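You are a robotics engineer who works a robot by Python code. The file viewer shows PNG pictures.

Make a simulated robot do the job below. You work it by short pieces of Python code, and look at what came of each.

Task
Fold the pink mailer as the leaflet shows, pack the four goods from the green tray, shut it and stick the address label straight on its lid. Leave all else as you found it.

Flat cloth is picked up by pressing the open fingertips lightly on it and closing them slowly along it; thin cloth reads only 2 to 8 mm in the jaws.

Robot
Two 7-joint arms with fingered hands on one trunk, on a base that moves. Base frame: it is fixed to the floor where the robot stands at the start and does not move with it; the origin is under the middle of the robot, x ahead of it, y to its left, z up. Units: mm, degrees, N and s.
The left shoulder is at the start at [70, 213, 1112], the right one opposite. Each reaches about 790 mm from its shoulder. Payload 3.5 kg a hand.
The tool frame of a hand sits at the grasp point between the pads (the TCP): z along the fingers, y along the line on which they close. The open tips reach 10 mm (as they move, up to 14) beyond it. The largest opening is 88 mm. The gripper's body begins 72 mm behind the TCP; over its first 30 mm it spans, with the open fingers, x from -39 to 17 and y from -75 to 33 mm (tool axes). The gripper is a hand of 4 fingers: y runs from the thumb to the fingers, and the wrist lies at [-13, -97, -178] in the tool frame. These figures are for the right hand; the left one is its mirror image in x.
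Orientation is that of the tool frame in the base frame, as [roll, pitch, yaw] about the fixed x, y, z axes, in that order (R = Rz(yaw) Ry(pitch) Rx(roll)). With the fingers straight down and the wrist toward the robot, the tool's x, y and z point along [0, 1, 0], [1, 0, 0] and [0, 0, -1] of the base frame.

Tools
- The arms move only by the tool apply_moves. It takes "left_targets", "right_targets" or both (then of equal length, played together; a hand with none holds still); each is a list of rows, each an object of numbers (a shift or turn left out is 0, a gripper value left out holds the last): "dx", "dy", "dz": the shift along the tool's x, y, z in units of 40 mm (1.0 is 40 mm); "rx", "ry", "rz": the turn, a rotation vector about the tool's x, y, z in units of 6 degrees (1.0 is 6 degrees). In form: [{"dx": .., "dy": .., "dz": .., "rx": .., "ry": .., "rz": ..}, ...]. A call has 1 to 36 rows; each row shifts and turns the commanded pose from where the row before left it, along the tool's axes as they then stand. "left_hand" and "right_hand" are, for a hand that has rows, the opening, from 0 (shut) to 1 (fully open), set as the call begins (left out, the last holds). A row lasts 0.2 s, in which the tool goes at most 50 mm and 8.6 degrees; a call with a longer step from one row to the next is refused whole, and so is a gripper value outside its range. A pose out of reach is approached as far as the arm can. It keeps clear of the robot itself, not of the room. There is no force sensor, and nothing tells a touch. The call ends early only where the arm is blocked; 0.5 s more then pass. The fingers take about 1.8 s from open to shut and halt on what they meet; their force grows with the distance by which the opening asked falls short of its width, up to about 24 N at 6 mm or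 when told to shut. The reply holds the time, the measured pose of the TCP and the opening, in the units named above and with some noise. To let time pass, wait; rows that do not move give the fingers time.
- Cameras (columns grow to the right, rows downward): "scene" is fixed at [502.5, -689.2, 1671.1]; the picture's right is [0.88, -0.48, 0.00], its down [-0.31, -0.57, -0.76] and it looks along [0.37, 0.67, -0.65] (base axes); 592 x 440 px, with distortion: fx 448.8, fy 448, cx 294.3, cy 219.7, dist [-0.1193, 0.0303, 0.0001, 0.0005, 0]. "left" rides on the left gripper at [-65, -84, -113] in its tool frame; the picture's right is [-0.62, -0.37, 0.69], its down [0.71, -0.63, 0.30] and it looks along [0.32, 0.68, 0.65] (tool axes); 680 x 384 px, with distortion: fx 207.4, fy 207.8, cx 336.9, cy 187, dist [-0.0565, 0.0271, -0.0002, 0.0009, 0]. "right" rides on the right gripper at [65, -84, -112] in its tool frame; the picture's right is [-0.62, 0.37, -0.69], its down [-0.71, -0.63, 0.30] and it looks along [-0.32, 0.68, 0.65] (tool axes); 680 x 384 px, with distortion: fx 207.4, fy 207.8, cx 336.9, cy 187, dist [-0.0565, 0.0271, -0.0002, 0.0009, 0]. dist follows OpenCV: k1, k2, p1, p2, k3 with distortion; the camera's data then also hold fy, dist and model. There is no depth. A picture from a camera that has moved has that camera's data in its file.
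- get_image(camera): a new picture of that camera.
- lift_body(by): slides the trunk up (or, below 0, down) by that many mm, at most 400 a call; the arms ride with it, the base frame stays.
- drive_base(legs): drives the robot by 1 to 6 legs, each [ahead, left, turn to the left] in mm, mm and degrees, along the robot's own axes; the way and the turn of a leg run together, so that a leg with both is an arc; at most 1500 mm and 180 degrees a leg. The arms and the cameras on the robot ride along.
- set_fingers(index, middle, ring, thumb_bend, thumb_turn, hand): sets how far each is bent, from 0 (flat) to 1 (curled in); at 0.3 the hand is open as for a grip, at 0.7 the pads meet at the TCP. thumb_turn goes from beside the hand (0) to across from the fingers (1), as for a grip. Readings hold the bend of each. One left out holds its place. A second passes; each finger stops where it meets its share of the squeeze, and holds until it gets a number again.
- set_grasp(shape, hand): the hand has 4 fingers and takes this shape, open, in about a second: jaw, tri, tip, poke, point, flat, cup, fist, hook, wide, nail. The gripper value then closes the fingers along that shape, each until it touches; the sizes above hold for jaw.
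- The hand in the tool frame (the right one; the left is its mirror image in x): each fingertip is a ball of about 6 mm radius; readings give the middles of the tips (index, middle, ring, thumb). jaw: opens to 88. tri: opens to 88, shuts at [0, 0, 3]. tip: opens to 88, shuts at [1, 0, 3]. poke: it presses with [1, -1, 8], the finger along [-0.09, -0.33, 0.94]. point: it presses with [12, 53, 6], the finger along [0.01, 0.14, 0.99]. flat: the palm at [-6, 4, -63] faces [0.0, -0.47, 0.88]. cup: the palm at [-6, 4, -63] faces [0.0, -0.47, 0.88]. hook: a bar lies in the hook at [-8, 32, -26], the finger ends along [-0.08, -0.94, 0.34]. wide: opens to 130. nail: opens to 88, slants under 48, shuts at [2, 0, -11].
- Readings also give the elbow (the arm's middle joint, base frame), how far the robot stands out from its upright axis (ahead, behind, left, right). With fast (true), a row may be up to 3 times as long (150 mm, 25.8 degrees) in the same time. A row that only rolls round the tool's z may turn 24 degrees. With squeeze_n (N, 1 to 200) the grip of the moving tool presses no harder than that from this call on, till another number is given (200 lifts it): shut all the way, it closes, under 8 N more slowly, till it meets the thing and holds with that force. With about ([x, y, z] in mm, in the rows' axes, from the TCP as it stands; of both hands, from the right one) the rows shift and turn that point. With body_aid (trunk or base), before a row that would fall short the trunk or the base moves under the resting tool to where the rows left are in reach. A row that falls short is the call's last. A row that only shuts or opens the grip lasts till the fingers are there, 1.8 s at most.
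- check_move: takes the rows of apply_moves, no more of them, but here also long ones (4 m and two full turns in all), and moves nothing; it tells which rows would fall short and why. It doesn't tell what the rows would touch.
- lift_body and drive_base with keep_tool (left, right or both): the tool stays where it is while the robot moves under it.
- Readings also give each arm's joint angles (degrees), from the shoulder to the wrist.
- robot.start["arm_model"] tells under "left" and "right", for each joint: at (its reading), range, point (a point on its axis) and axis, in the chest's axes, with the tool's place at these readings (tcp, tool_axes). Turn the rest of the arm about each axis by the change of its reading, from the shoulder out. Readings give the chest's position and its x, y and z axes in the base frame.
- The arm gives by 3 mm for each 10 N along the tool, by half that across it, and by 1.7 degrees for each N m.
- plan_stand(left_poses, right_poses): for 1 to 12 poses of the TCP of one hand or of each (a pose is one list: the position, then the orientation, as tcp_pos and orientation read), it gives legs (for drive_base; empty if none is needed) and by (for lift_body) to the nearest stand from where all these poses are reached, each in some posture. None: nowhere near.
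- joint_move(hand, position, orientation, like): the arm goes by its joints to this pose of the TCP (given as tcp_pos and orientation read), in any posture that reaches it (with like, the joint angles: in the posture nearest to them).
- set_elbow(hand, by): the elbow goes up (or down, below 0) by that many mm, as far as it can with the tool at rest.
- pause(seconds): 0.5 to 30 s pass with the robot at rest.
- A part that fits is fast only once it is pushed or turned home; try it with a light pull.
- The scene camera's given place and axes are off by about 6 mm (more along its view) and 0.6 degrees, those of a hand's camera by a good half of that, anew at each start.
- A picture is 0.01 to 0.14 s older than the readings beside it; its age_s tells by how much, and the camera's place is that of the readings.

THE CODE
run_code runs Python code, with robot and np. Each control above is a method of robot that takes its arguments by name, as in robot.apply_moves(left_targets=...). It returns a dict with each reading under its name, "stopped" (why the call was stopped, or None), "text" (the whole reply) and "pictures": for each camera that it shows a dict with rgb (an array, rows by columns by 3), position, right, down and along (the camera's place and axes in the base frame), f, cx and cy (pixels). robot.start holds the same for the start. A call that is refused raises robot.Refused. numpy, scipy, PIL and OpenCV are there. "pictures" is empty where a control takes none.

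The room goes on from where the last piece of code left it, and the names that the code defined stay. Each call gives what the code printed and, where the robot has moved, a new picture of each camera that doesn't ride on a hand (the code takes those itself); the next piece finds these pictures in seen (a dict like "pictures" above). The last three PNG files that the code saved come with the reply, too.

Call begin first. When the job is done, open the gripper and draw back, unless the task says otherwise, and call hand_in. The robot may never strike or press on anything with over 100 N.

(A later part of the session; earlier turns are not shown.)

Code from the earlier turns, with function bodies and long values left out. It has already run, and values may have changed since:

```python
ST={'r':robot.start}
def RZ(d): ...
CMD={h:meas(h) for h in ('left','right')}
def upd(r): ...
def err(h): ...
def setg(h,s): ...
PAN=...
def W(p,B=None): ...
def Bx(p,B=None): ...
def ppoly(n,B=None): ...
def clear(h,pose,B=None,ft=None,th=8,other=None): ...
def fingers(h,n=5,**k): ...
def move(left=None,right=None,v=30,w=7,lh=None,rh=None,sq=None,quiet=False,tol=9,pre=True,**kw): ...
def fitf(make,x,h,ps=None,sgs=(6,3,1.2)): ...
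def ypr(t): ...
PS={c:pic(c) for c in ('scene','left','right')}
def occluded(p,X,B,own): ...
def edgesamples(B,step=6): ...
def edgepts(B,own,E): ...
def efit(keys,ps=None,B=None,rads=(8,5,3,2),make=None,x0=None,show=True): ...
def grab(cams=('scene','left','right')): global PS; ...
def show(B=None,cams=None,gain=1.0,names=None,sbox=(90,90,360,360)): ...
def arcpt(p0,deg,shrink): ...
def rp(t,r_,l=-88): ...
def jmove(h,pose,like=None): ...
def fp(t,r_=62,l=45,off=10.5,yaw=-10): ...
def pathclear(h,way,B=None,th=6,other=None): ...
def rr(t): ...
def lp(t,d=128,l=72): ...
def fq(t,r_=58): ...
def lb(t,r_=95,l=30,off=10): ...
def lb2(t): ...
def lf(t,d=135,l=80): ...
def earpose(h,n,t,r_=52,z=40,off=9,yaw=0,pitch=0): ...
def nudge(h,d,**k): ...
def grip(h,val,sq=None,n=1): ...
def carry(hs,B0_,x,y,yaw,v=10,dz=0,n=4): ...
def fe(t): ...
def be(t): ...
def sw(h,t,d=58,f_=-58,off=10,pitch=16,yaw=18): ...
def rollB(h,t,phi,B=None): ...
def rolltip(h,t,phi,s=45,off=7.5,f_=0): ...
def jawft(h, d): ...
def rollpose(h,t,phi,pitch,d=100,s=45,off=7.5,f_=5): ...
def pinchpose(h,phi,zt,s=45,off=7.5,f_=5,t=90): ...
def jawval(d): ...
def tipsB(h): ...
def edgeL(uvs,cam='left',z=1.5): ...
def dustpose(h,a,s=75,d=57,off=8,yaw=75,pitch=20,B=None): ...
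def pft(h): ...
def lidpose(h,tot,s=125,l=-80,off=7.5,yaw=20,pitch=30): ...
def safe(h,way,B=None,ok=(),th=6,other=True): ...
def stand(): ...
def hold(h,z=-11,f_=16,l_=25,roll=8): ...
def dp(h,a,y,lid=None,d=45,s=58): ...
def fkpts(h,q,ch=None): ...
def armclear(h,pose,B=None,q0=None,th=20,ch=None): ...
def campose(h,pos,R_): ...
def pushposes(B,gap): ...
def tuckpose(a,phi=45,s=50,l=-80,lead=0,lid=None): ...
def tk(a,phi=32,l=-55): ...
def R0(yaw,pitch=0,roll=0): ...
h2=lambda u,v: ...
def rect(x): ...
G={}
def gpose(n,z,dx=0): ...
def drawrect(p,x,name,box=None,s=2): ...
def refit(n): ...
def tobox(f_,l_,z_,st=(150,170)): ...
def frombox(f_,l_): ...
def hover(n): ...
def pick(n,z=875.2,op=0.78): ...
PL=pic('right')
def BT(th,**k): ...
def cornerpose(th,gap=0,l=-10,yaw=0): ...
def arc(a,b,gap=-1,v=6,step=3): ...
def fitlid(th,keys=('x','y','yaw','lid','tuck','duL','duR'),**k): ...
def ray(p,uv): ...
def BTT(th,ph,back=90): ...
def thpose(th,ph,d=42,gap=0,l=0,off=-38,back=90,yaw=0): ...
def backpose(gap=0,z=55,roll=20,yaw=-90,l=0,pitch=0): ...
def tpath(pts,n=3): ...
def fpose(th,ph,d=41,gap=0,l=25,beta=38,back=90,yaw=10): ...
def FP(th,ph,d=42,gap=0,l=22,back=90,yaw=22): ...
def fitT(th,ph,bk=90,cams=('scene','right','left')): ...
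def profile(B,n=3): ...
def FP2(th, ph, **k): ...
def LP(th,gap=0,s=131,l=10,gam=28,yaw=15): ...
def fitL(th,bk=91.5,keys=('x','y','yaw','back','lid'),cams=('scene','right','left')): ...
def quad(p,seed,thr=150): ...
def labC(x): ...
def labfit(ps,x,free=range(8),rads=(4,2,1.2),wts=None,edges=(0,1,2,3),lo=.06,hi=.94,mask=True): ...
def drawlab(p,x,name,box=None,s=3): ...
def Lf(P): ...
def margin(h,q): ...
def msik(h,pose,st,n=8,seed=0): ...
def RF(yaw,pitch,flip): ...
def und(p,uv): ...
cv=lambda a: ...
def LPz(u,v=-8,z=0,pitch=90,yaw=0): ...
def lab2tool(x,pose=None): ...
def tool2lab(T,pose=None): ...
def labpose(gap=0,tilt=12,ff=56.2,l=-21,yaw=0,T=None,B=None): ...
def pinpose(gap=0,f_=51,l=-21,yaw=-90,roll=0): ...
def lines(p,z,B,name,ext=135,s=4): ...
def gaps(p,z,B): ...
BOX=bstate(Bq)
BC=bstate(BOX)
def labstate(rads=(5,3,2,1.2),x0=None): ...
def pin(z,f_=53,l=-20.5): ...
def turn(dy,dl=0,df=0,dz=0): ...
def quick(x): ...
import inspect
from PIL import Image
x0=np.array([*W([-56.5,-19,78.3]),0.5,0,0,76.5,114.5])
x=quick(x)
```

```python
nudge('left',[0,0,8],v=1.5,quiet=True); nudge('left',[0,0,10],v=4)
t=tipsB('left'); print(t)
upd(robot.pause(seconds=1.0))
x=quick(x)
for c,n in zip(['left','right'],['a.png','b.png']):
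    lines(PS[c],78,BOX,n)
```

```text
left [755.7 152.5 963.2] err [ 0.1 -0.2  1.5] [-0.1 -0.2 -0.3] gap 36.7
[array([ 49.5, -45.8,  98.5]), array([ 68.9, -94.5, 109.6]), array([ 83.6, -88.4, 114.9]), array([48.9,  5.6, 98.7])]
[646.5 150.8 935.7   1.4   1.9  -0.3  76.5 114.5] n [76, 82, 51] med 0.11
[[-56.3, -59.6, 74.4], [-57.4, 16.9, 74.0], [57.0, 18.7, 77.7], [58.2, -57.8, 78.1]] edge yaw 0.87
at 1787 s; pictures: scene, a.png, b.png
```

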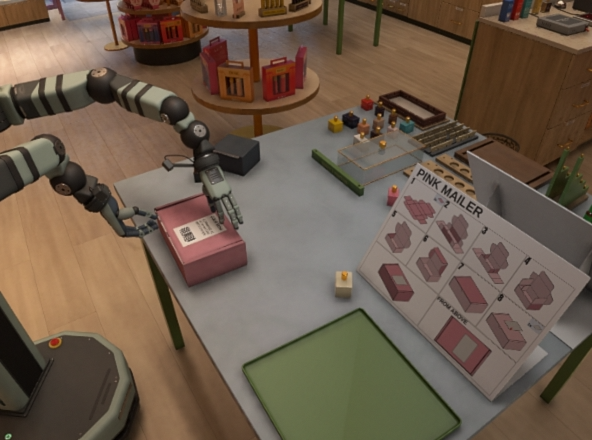

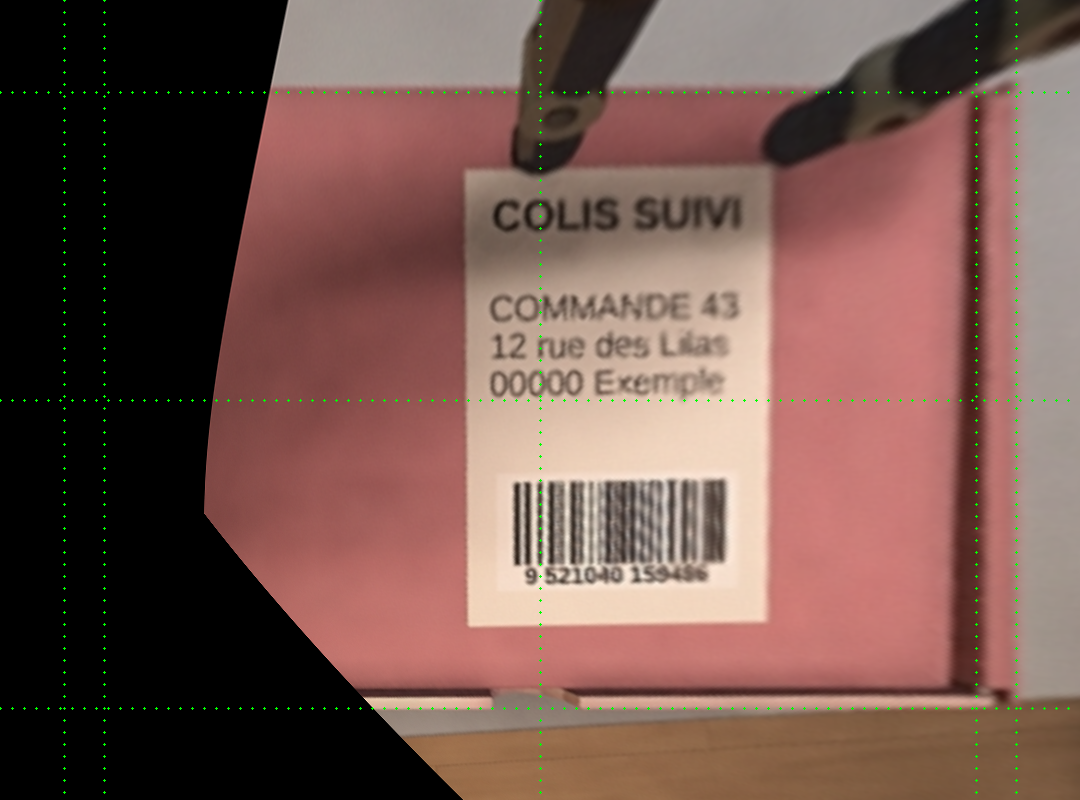

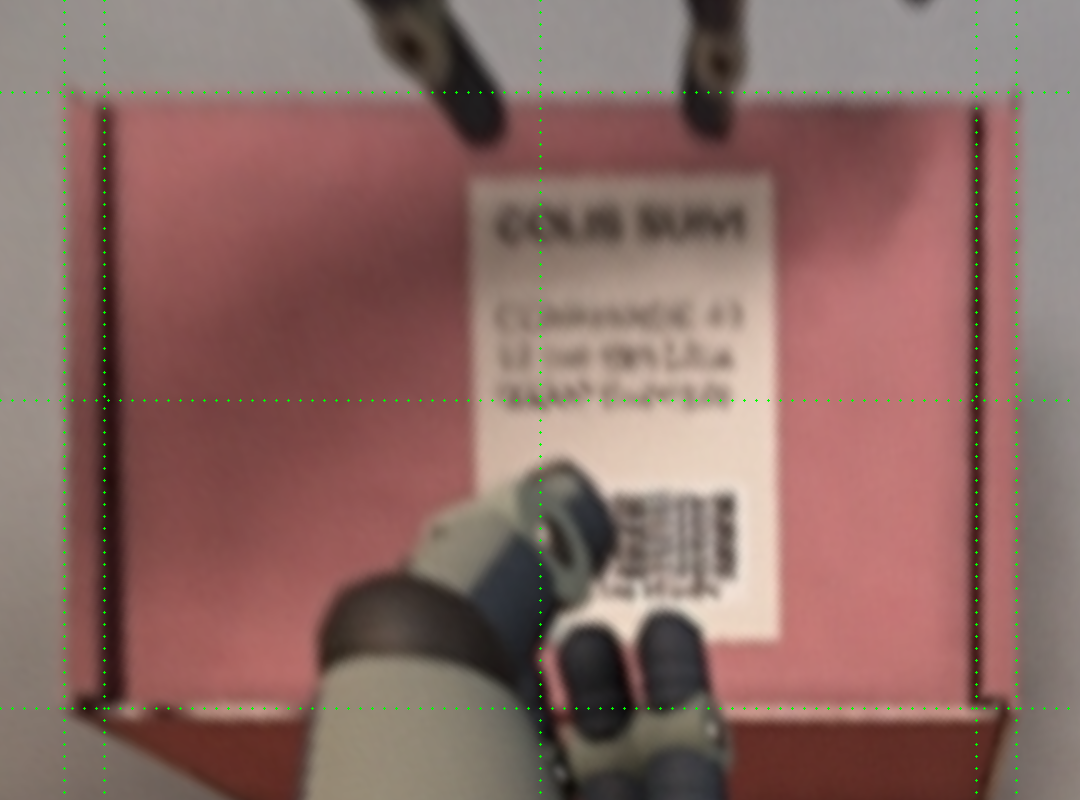

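```python
for n in ['front','back','lid','tuck','duL','soL']:
    print(n,PAN[n]); print(Bx(ppoly(n,BOX)).round(1).tolist())
print(G); print(PL)
im=Image.fromarray(PS['left']['rgb']); im=im.resize((im.width*2,im.height*2),Image.LANCZOS); im.save('a.png')
```

```text
front ('base', (-77, 0), (0, 1), [(-77, -116.5), (-77, 116.5), (-153, 116.5), (-153, -116.5)])
[[-77.0, -116.5, 0.0], [-77.0, 116.5, 0.0], [-77.0, 116.5, 76.0], [-77.0, -116.5, 76.0]]
back ('base', (77, 0), (0, -1), [(77, -116.5), (77, 116.5), (156, 116.5), (156, -116.5)])
[[77.0, -116.5, 0.0], [77.0, 116.5, 0.0], [76.3, 116.5, 79.0], [76.3, -116.5, 79.0]]
lid ('back', (156, 0), (0, -1), [(156, -108), (156, 108), (304, 108), (304, -108)])
[[76.3, -108.0, 79.0], [76.3, 108.0, 79.0], [-71.7, 108.0, 79.0], [-71.7, -108.0, 79.0]]
tuck ('lid', (304, 0), (0, -1), [(304, -103), (304, 103), (358, 103), (369, 98), (373, 86), (373, -86), (369, -98), (358, -103)])
[[-71.7, -103.0, 79.0], [-71.7, 103.0, 79.0], [-71.7, 103.0, 25.0], [-71.7, 98.0, 14.0], [-71.7, 86.0, 10.0], [-71.7, -86.0, 10.0], [-71.7, -98.0, 14.0], [-71.7, -103.0, 25.0]]
duL ('lid', (0, 108), (1, 0), [(157, 108), (160, 122), (171, 140), (190, 158), (220, 175), (272, 175), (297, 108)])
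[[75.3, 108.0, 79.0], [72.3, 108.0, 65.0], [61.3, 108.0, 47.0], [42.3, 108.0, 29.0], [12.3, 108.0, 12.0], [-39.7, 108.0, 12.0], [-64.7, 108.0, 79.0]]
soL ('base', (0, 119), (1, 0), [(-77.5, 119), (-77.5, 197), (77.5, 197), (77.5, 119)])
[[-77.5, 119.0, 0.0], [-77.5, 119.0, 78.0], [77.5, 119.0, 78.0], [77.5, 119.0, 0.0]]
{'mimosa': array([ 715.5, -352. ,   29.4,   48.7,   99.1,  873.8]), 'cerise': array([ 862. , -327.1,   23.9,   50. ,   50.6,  873.2]), 'lagon': array([ 765.6, -464.7,    2.3,   41.2,   61.5,  874.2]), 'minuit': array([ 857.4, -441.6,    4. ,   55.8,  107.8,  873.7])}
{'position': array([ 620.3,  184.2, 1048.1]), 'right': array([ 0.4, -0.6,  0.7]), 'down': array([-0.6, -0.7, -0.3]), 'along': array([ 0.7, -0.3, -0.7]), 'f': 207.4, 'cx': 336.9, 'cy': 187.0, 'fy': 207.8, 'dist': array([-0.1,  0. , -0. ,  0. ,  0. ]), 'model': 'radial', 'age_s': 0.089, 'rgb': array([[[79, 38, 37],
        [78, 38, 36],
        [78, 37, 34],
        ...,
        [80, 40, 33],
        [81, 41, 34],
        [82, 41, 35]],

       [[79, 38, 36],
        [79, 38, 36],
        [79, 38, 36],
        ...,
        [81, 40, 33],
        [81, 41, 34],
        [81, 41, 35]],

       [[79, 38, 35],
        [79, 38, 35],
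        [79, 38, 35],
        ...,
        [81, 40, 33],
        [80, 39, 32],
        [81, 41, 34]],

       ...,

       [[31, 23, 19],
        [32, 24, 19],
        [30, 22, 17],
        ...,
        [31, 23, 20],
        [31, 22, 20],
        [31, 23, 20]],

       [[29, 21, 17],
        [29, 22, 17],
        [29, 21, 16],
        ...,
        [30, 22, 19],
        [32, 23, 20],
        [31, 23, 20]],

       [[30, 23, 20],
        [31, 24, 20],
        [30, 23, 19],
        ...,
        [31, 23, 20],
        [30, 22, 18],
        [31, 24, 20]]], shape=(384, 680, 3), dtype=uint8), 'cam': 'right', 'tool': (array([709.2, 116.6, 932.2]), array([[-0.,  1., -0.],
       [ 1.,  0., -0.],
       [ 0., -0., -1.]])), 'raw': (array([[ 0.4, -0.6,  0.7],
       [-0.6, -0.7, -0.3],
       [ 0.7, -0.3, -0.7]]), array([ 626.3,  181.2, 1043.5]))}
at 1787 s; pictures: a.png
```

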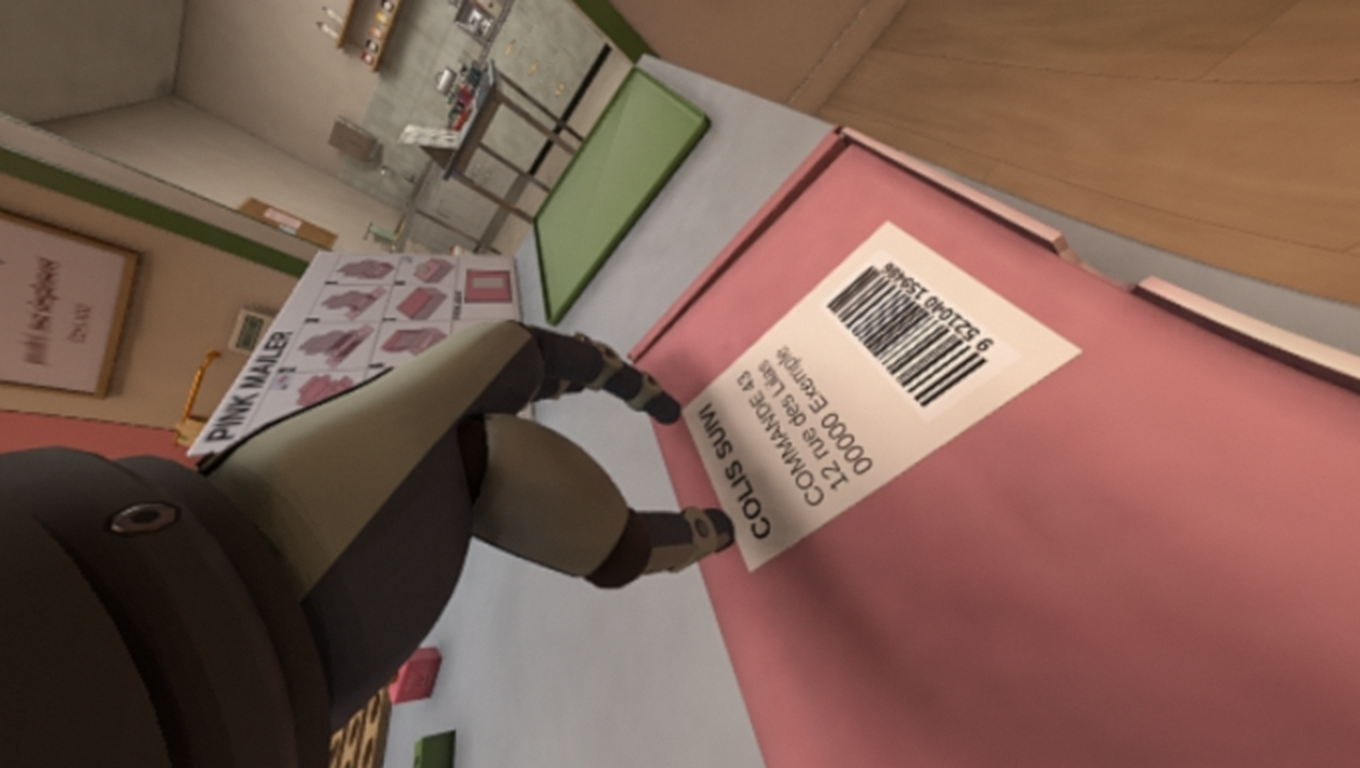

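```python
pr,Rr=CMD['right']
tg=(pr+np.array([-45,-70,15.]),Rr)
print(safe('right',[tg],BC))
move(right=tg,v=15)
def surf(f_):
    C=Bx(labC(x)); return np.interp(f_,[C[:2,0].mean(),C[2:,0].mean()],[C[:2,2].mean(),C[2:,2].mean()])
for f_ in (25,0,-25,-48):
    print(f_,surf(f_),clear('left',pin(surf(f_)+4,f_),BC,other=(CMD['right'],None)))
def press(f_,l=-20.5,depth=4.5,hold=1.5):
    global x
    z=surf(f_)+7.5-2.5
    move(left=pin(100,f_,l),v=10,quiet=True); e0=err('left')[0][2]
    move(left=pin(z+4,f_,l),v=3,quiet=True); e1=err('left')[0][2]
    move(left=pin(z+2.5-depth,f_,l),v=0.9,quiet=True); upd(robot.pause(seconds=hold))
    t=tipsB('left'); print('f',f_,'free',round(e0,1),round(e1,1),'pressed',err('left')[0],t[0],t[3])
    x=quick(x)
    im=Image.fromarray(PS['left']['rgb']); im=im.resize((im.width*2,im.height*2),Image.LANCZOS); im.save('a.png')
    move(left=pin(z+8,f_,l),v=2,quiet=True); move(left=pin(100,f_,l),v=5,quiet=True)
press(25,depth=5.5)
x=quick(x)
```

```text
{}
right [ 552.2   56.5 1040.8] err [ 1.2  1.6 -1.2] [-0.2 -0.1  0.3] gap 10.4
25 76.8773527392764 {'lid': ('index', -4.4)}
0 76.06859037195743 {'lid': ('index', -5.2)}
-25 75.25982800463845 {'lid': ('index', -6.0)}
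-48 74.515766626705 {'lid': ('index', -6.7)}
f 25 free -0.1 0.9 pressed [-0.4  0.5  5.5] [ 24.9 -45.7  84.2] [25.2  6.  84.5]
[646.6 150.2 936.6   1.4   1.3   0.3  76.5 114.5] n [67, 90, 85] med 0.11
[[-56.1, -60.2, 74.9], [-57.3, 16.3, 75.3], [57.1, 18.2, 77.9], [58.4, -58.3, 77.5]] edge yaw 0.95
[646.7 149.6 937.2   1.4   1.6   0.1  76.5 114.5] n [80, 97, 100] med 0.19
[[-56.1, -60.8, 75.6], [-57.3, 15.7, 75.8], [57.1, 17.5, 79.1], [58.4, -59.0, 78.9]] edge yaw 0.91
at 1798 s; pictures: scene, a.png
```

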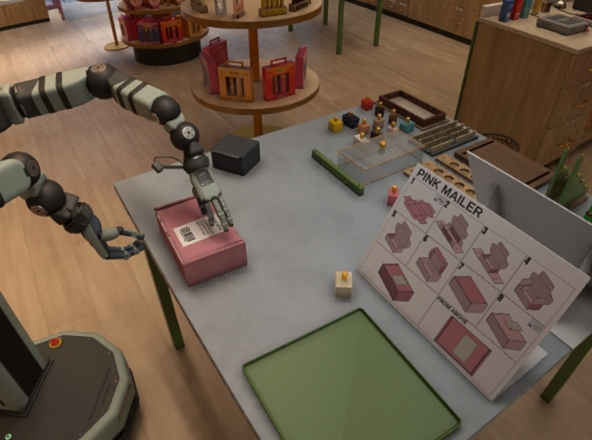

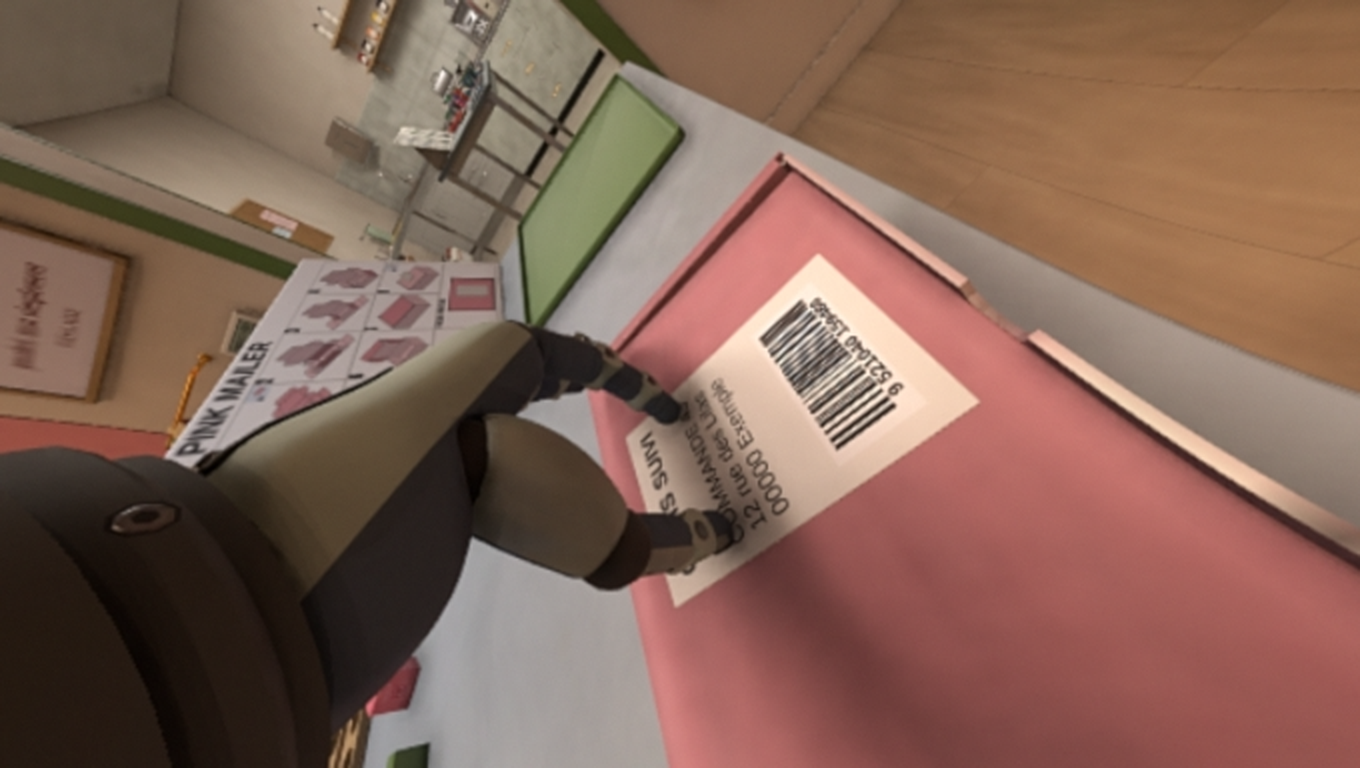

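```python
def surf(f_): return 77.8-(57-f_)*0.026
press(0,depth=5,hold=2)
press(-24,depth=4.5)
press(-47,l=-21.5,depth=4.5)
x=quick(x)
lines(PS['left'],77,BOX,'b.png');
```

```text
f 0 free 1.5 2.6 pressed [ 0.5 -0.9  4.5] [  0.3 -46.9  83.5] [ 2.   5.  82.9]
[647.  150.9 935.7   1.4   1.8  -0.   76.5 114.5] n [62, 76, 84] med 0.1
[[-55.8, -59.5, 74.2], [-57.0, 17.0, 74.2], [57.4, 18.9, 77.9], [58.7, -57.6, 77.9]] edge yaw 0.93
f -24 free 3.0 2.1 pressed [-1.   0.6  4.3] [-25.4 -46.4  83.4] [-24.4   6.3  83.1]
[646.9 151.4 935.2   1.5   2.   -0.   76.5 114.5] n [72, 72, 65] med 0.1
[[-55.8, -59.0, 73.8], [-57.1, 17.5, 73.7], [57.3, 19.5, 77.7], [58.6, -57.0, 77.7]] edge yaw 1.0
f -47 free 2.2 1.7 pressed [-0.7  0.8  3.7] [-47.3 -45.9  82. ] [-47.1   6.5  82.6]
[646.8 151.1 934.9   1.6   2.5   0.   76.5 114.5] n [60, 53, 30] med 0.1
[[-55.8, -59.3, 73.4], [-57.3, 17.2, 73.5], [57.1, 19.4, 78.5], [58.5, -57.1, 78.4]] edge yaw 1.09
[646.9 150.8 935.7   1.5   2.4   0.1  76.5 114.5] n [65, 61, 47] med 0.2
[[-55.8, -59.6, 74.2], [-57.1, 16.9, 74.3], [57.2, 18.9, 79.1], [58.6, -57.6, 79.0]] edge yaw 1.02
at 1822 s; pictures: scene, a.png, b.png
```

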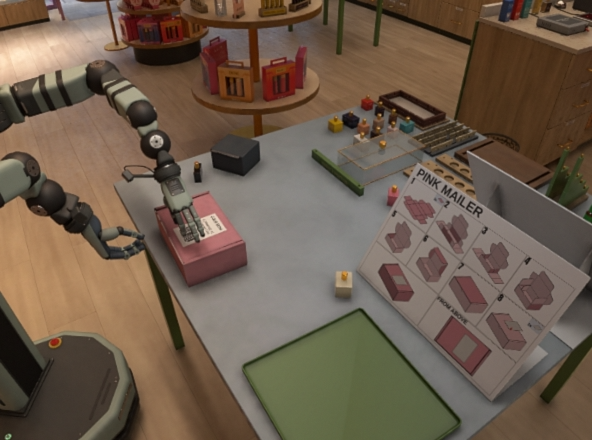

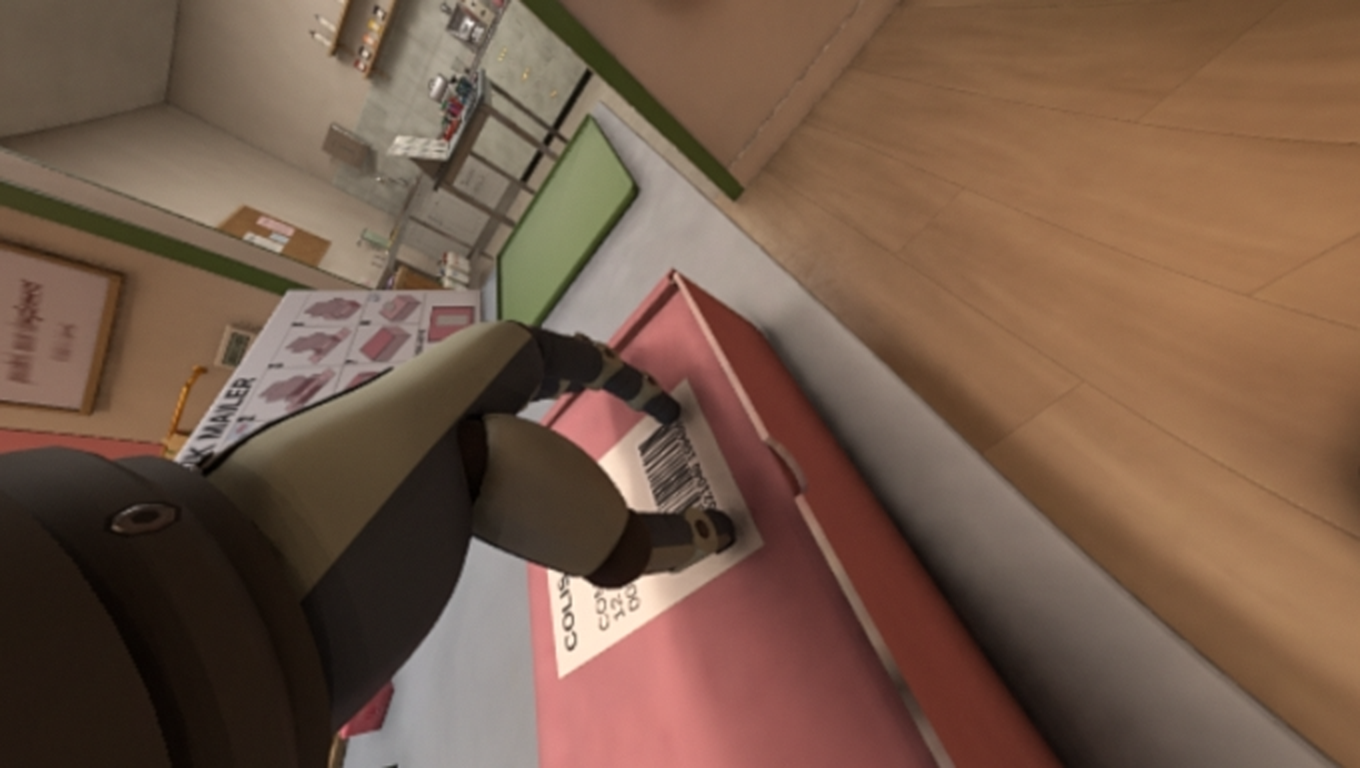

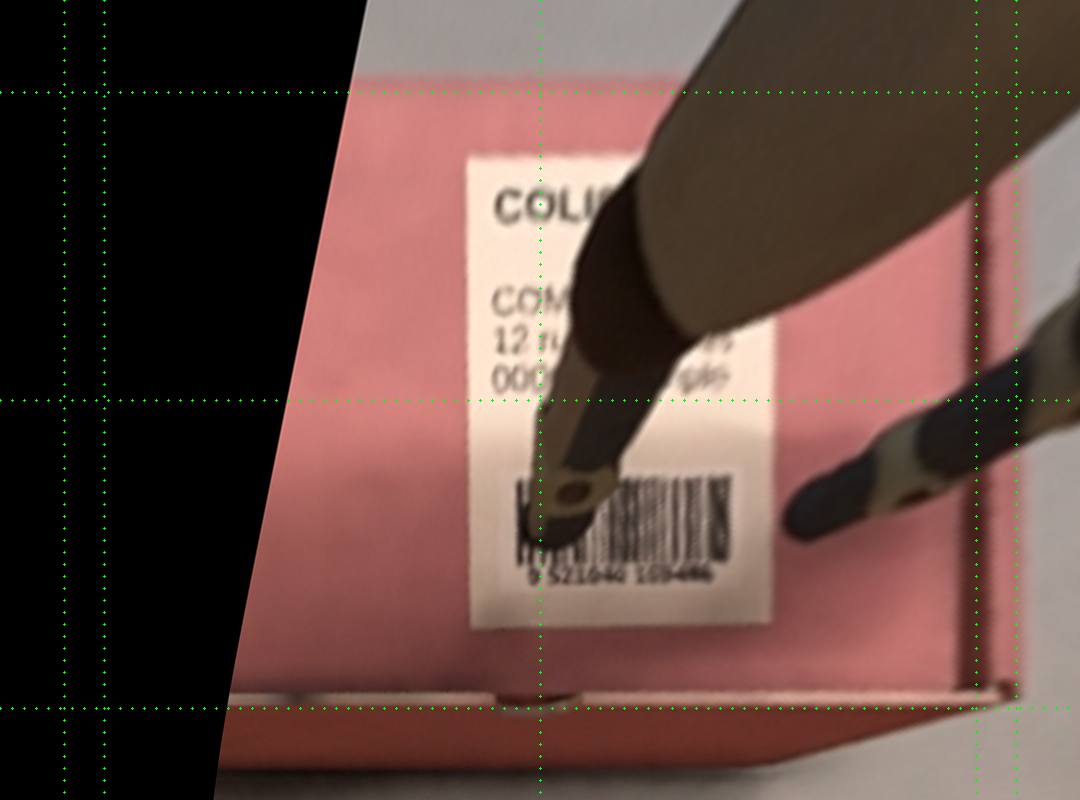

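```python
print({k:v for k,v in ST['r'].items() if k.startswith('left') })
move(left=pin(112,0,-20.5),v=10)
```

```text
{'left_tcp_pos': [659.6, 152.2, 966.3], 'left_orientation': [178.2, 0.0, 6.4], 'left_finger_gap': 36.7, 'left_shape': 'fingers', 'left_bend': [0.52, 0.12, 0.12, 0.6, 0.99], 'left_fingertips': [[-5.4, 24.7, 4.0], [9.1, 75.4, -5.5], [24.4, 70.9, -10.9], [-0.2, -26.1, 3.5]], 'left_joint angles': [97.9, 33.5, 77.1, 88.0, 42.8, -3.4, -83.8], 'left_elbow': [600.2, 516.3, 1227.0], "left joints allow a turn about the tool's z of": [80.0, -120.0]}
left [706.1 153.4 978.5] err [-0.1  1.5  1.2] [-0.1 -0.  -0.1] gap 36.7
at 1823 s; pictures: scene
```

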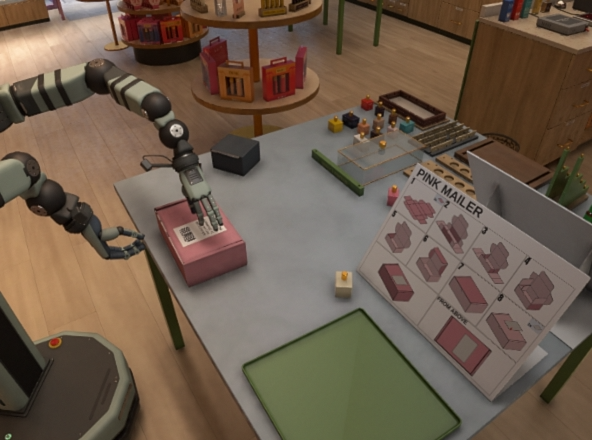

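```python
fingers('left',index=0.64,thumb_bend=0.68)
print(tipsB('left'))
```

```text
left [0.63, 0.12, 0.12, 0.68, 1.0] [[-5.2, 13.1, 3.6], [9.1, 75.4, -5.5], [24.4, 70.9, -10.9], [-2.4, -9.9, 2.9]]
[array([ -1.1, -33. , 113.9]), array([ 19.4, -93.2, 125. ]), array([ 34.2, -87. , 130.3]), array([ -0.7,  -9.9, 113.9])]
at 1824 s; pictures: scene
```

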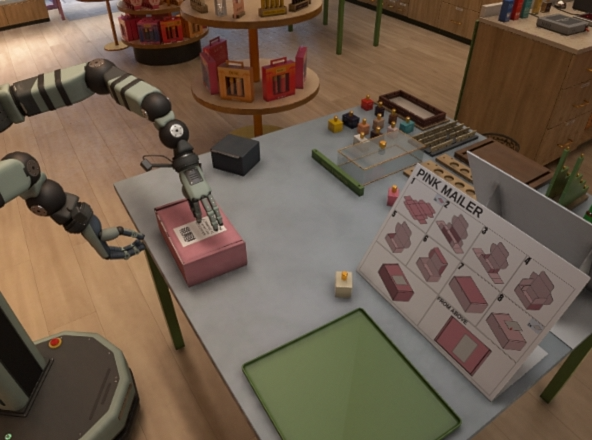

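```python
press(0,depth=6.3,hold=2.5)
press(40,depth=6,hold=1.5)
press(-38,l=-21,depth=5.5,hold=1.5)
```

```text
f 0 free 2.2 1.1 pressed [ 1.  -2.3  6.1] [ -0.5 -33.2  83.5] [  2.8 -15.5  87.2]
[647.9 150.1 935.3   1.3   1.8  -0.8  76.5 114.5] n [58, 84, 82] med 0.21
[[-54.9, -60.3, 74.3], [-55.9, 16.2, 73.2], [58.5, 17.8, 76.8], [59.5, -58.7, 77.8]] edge yaw 0.78
f 40 free 0.8 0.5 pressed [ 0.5 -1.1  5.9] [ 38.4 -29.5  83.9] [ 41.4 -13.4  87.1]
[646.  151.5 935.6   1.6   1.6  -0.6  76.5 114.5] n [72, 96, 74] med 0.29
[[-56.6, -58.8, 74.5], [-58.0, 17.6, 73.8], [56.4, 19.7, 76.9], [57.8, -56.7, 77.7]] edge yaw 1.04
f -38 free 1.2 1.4 pressed [-0.8 -3.   5.7] [-40.2 -30.7  81.1] [-38.1 -15.3  84.2]
[647.2 149.1 933.3   1.9   3.3  -0.9  76.5 114.5] n [55, 62, 23] med 0.16
[[-55.2, -61.3, 72.4], [-57.1, 15.2, 71.2], [57.2, 18.0, 77.8], [59.1, -58.4, 79.0]] edge yaw 1.39
at 1852 s; pictures: scene, a.png
```

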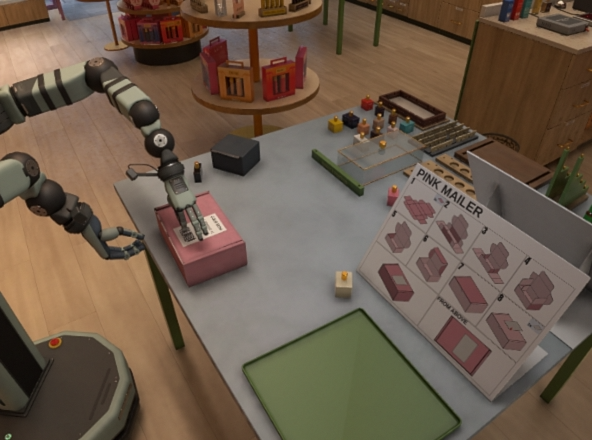

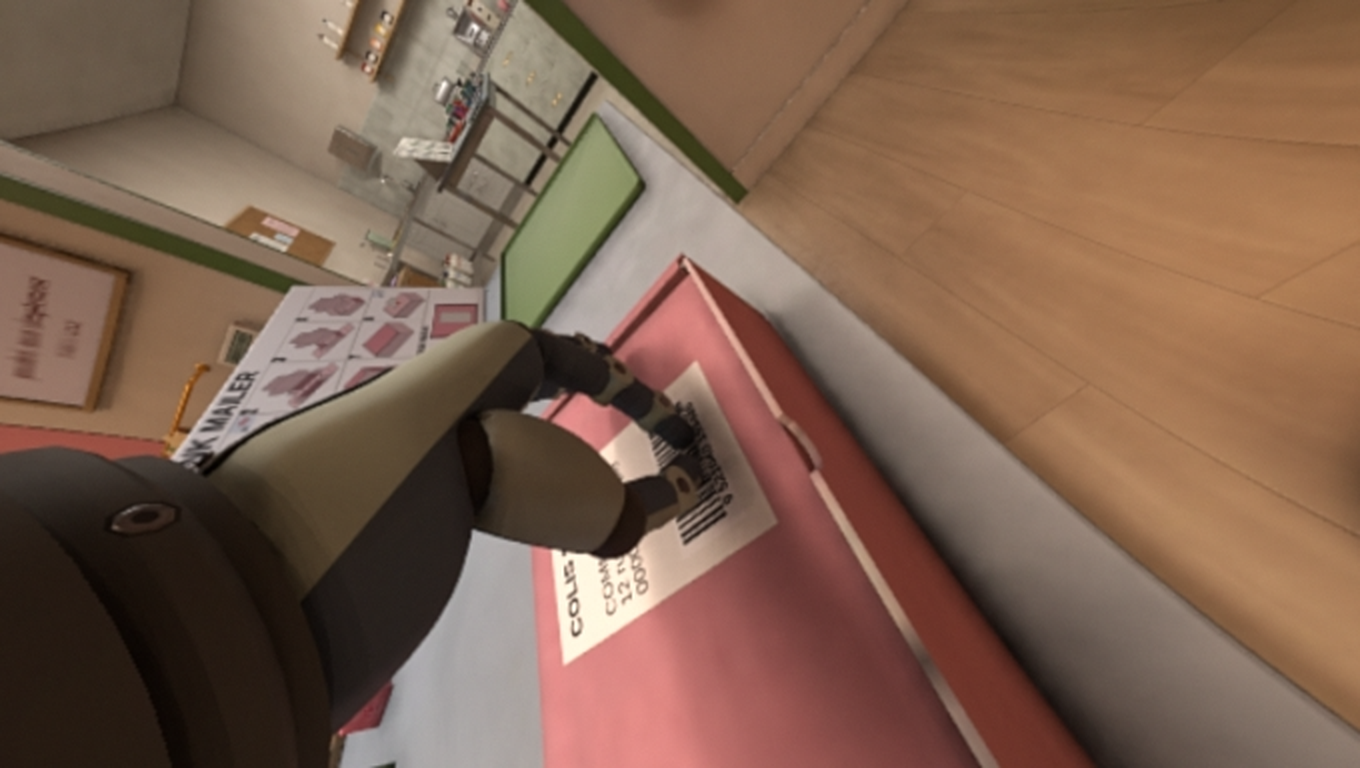

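```python
move(left=pin(125,55,-60),v=12)
upd(robot.pause(seconds=1.0))
x=quick(x)
im=Image.fromarray(PS['left']['rgb']); im=im.resize((im.width*2,im.height*2),Image.LANCZOS); im.save('a.png')
lines(PS['left'],76,BOX,'b.png');
im=Image.fromarray(PS['right']['rgb']); im=im.resize((im.width*2,im.height*2),Image.LANCZOS); im.save('c.png')
```

```text
left [759.8 116.4 989.9] err [-1.4 -0.9  1.9] [-0.   0.3 -0.4] gap 3.6
[646.1 151.5 936.4   1.4   1.9  -0.8  76.5 114.5] n [104, 118, 119] med 0.3
[[-56.6, -58.9, 75.4], [-57.8, 17.6, 74.3], [56.6, 19.5, 78.2], [57.8, -57.0, 79.2]] edge yaw 0.89
at 1856 s; pictures: scene, a.png, b.png, c.png
```

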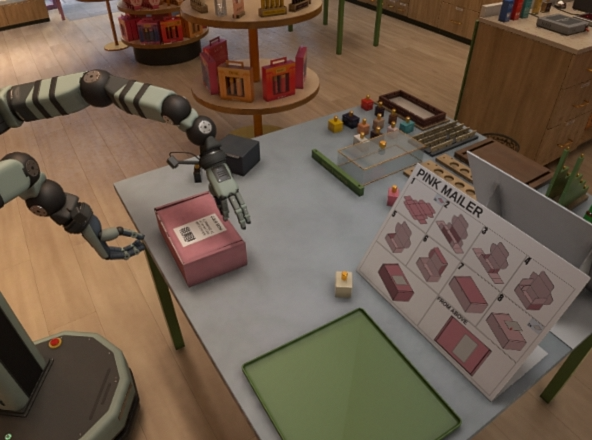

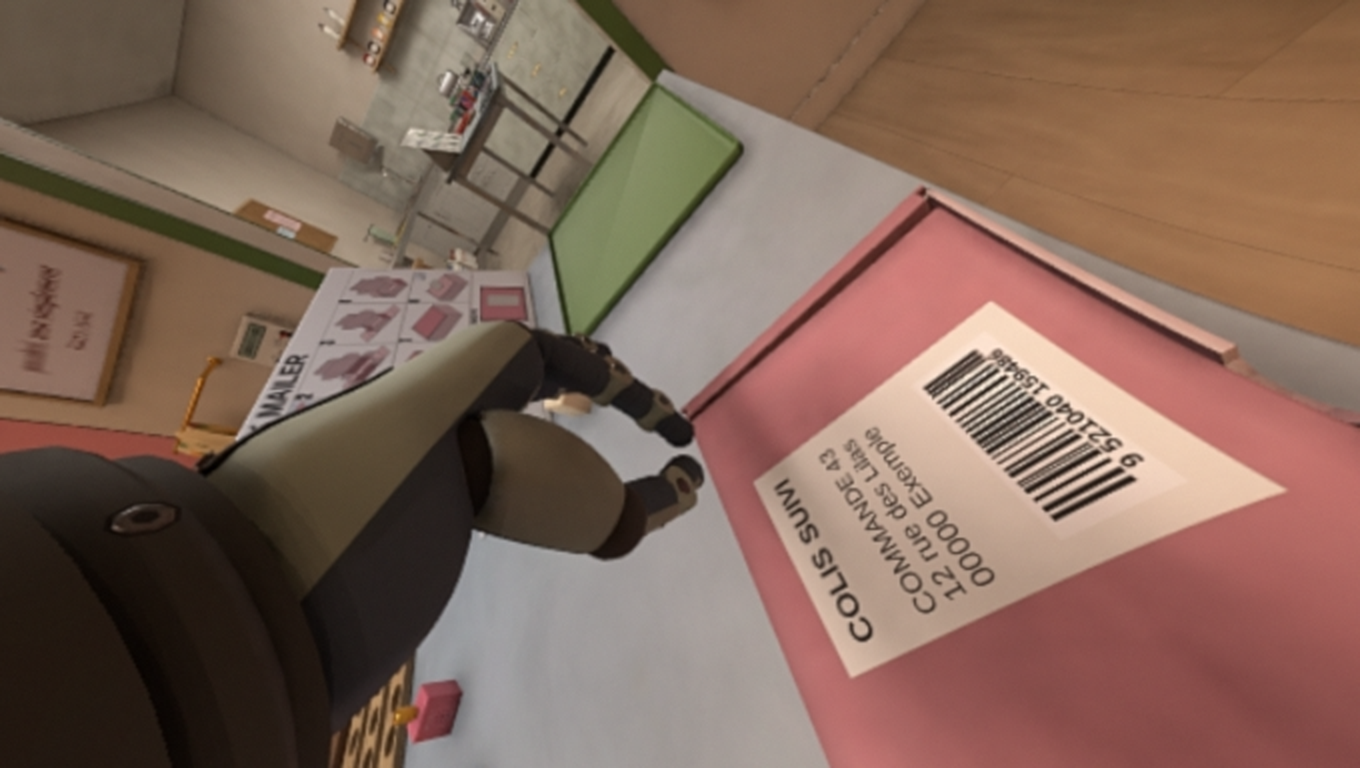

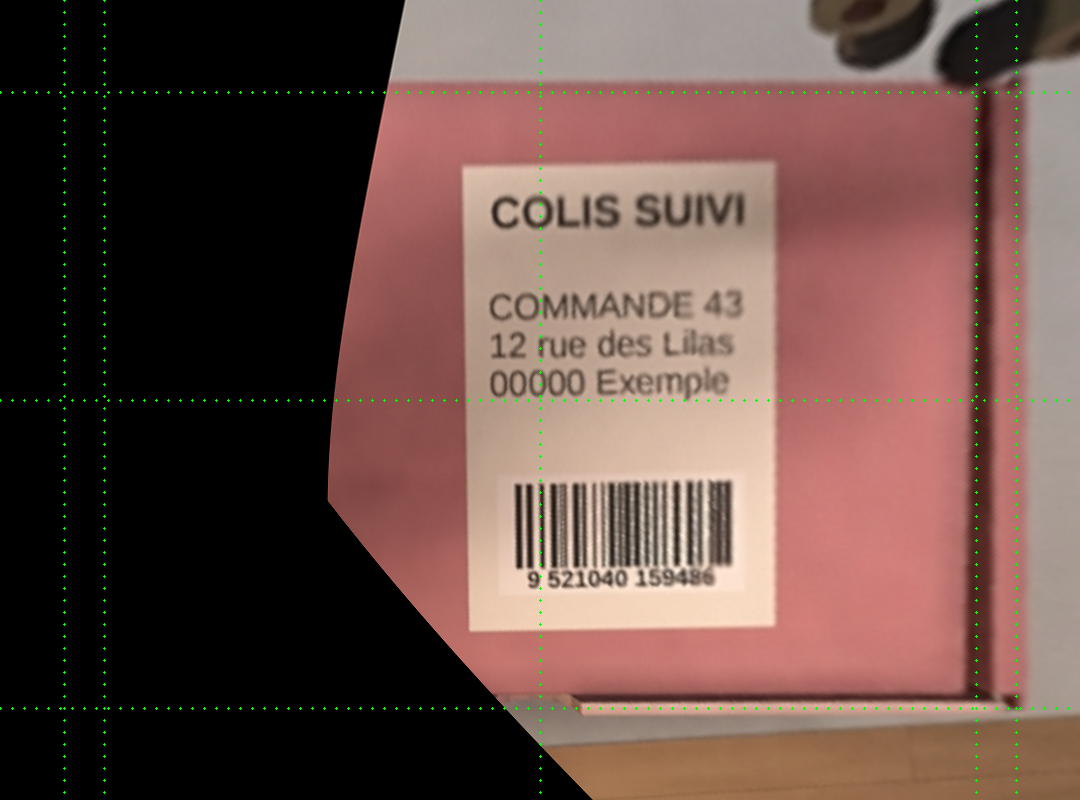

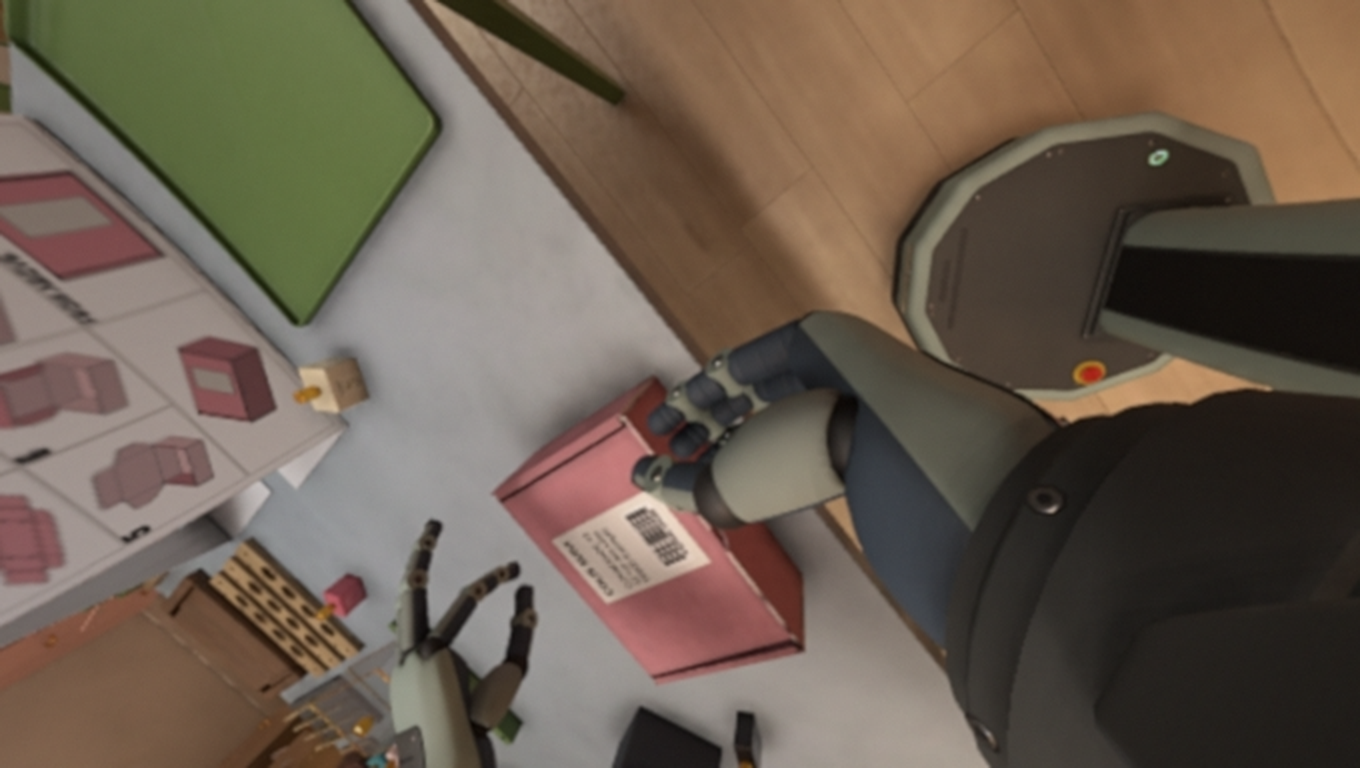

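```python
Pview=CMD['left']; before=PS['left']; xb=x.copy()
f_=-30
move(left=pin(100,f_,-24),v=12,quiet=True)
z=surf(f_)+7.5
move(left=pin(z+3,f_,-24),v=3); 
move(left=pin(z-3,f_,-24),v=1); print(tipsB('left'))
move(left=pin(z-3,f_,-18),v=0.8); print(tipsB('left'))
move(left=pin(z+6,f_,-18),v=1.5,quiet=True); move(left=pin(105,f_,-18),v=6,quiet=True)
move(left=Pview,v=12)
upd(robot.pause(seconds=1.0))
x=quick(x)
a_=lines(before,76,BOX,'a.png')[0]; b_=lines(PS['left'],76,BOX,'b.png')[0]
```

```text
left [676.3 152.6 951.1] err [0.4 0.  2. ] [ 0.1  0.3 -0.2] gap 3.6
left [674.5 151.6 946.2] err [-1.4 -1.   3.1] [-0.3  0.4 -0.2] gap 3.5
[array([-33. , -32.9,  82.6]), array([-12.1, -94.7,  92.8]), array([  2.6, -88.4,  97.9]), array([-30.3, -16.3,  85.2])]
left [674.1 158.5 946.3] err [-2.   0.3  4. ] [-0.4  0.3 -0.3] gap 2.4
[array([-33.3, -26. ,  82.8]), array([-12.6, -87.8,  93. ]), array([  2.2, -81.6,  98.2]), array([-30.6,  -9.4,  85.3])]
left [760.7 117.8 988.8] err [-0.5  0.5  0.8] [-0.   0.3 -0.3] gap 3.7
[647.  149.6 936.4   1.4   2.1  -0.8  76.5 114.5] n [98, 120, 120] med 0.2
[[-55.8, -60.8, 75.4], [-57.0, 15.7, 74.3], [57.4, 17.5, 78.5], [58.6, -58.9, 79.6]] edge yaw 0.9
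at 1869 s; pictures: scene, a.png, b.png
```

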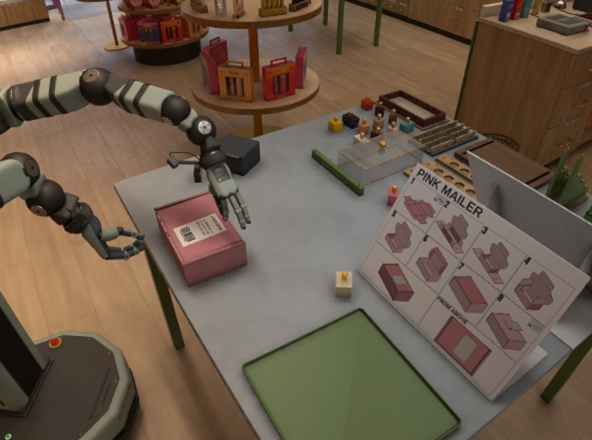

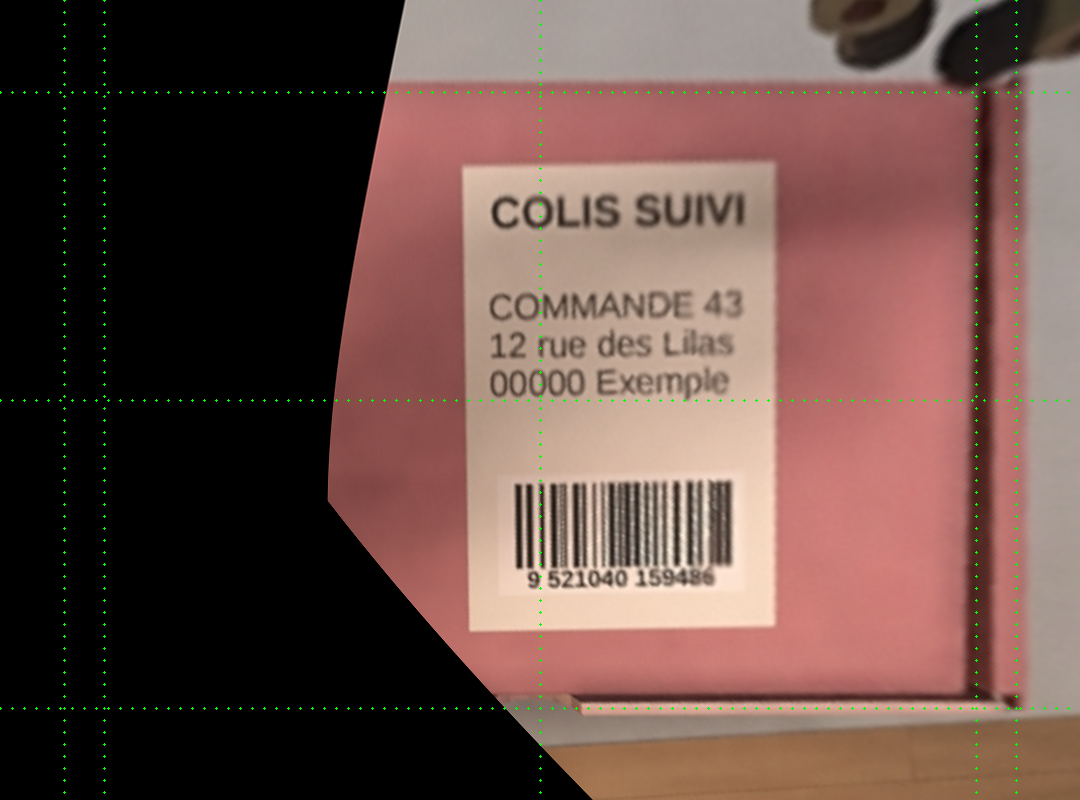

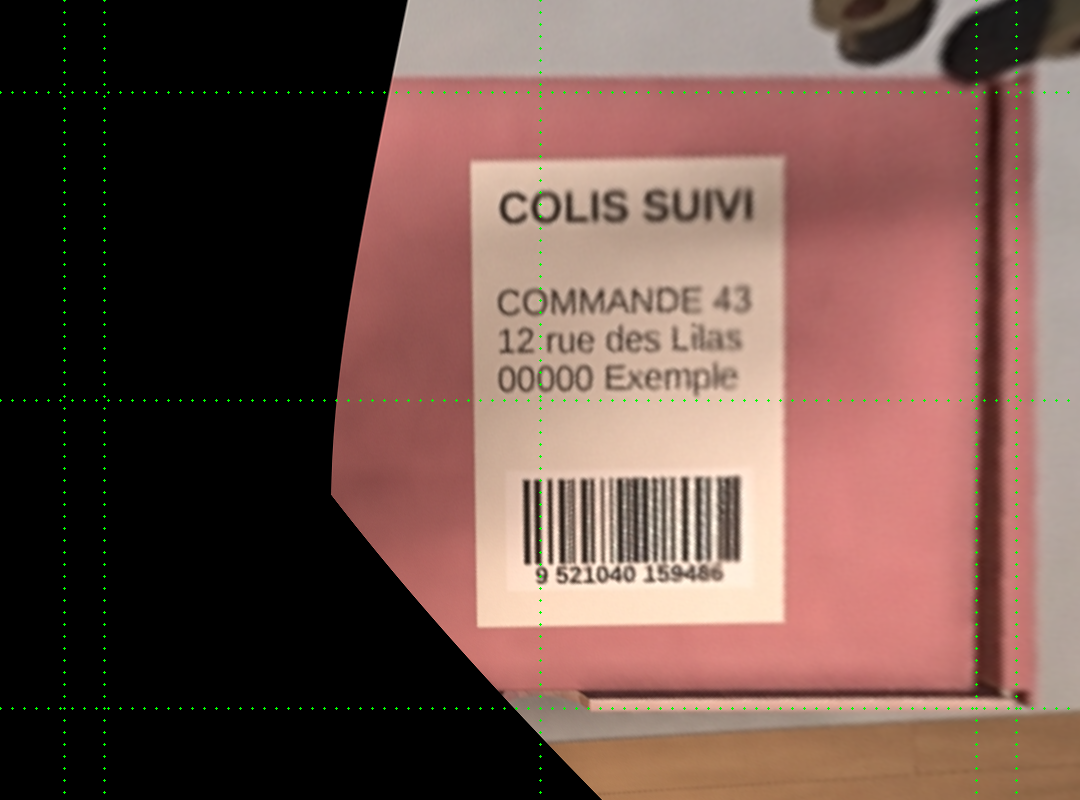

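```python
pl,Rl=CMD['left']; pr,Rr=CMD['right']
wl=[(pl+np.array([0,20,50.]),Rl),(pl+np.array([-60,190,90.]),Rl)]
print(safe('left',wl,BC)); move(left=wl,v=20)
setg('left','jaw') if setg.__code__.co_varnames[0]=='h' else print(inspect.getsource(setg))
wr=[(pr+np.array([-20,-60,20.]),Rr)]
print(safe('right',wr,BC)); move(right=wr,v=20)
grip('right',1.0); grip('left',1.0)
grab()
for c,n in zip(['left','right','scene'],['a.png','b.png','c.png']):
    im=Image.fromarray(PS[c]['rgb']); im=im.resize((im.width*2,im.height*2),Image.LANCZOS); im.save(n)
```

```text
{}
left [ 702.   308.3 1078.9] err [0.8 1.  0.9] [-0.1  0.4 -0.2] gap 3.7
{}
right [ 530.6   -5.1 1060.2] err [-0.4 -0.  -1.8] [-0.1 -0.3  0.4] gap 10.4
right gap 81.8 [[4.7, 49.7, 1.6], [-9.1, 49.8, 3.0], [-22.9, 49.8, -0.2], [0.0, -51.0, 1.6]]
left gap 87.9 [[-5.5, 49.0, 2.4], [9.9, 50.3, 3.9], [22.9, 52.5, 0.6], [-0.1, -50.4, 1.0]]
at 1883 s; pictures: scene, a.png, b.png, c.png
```

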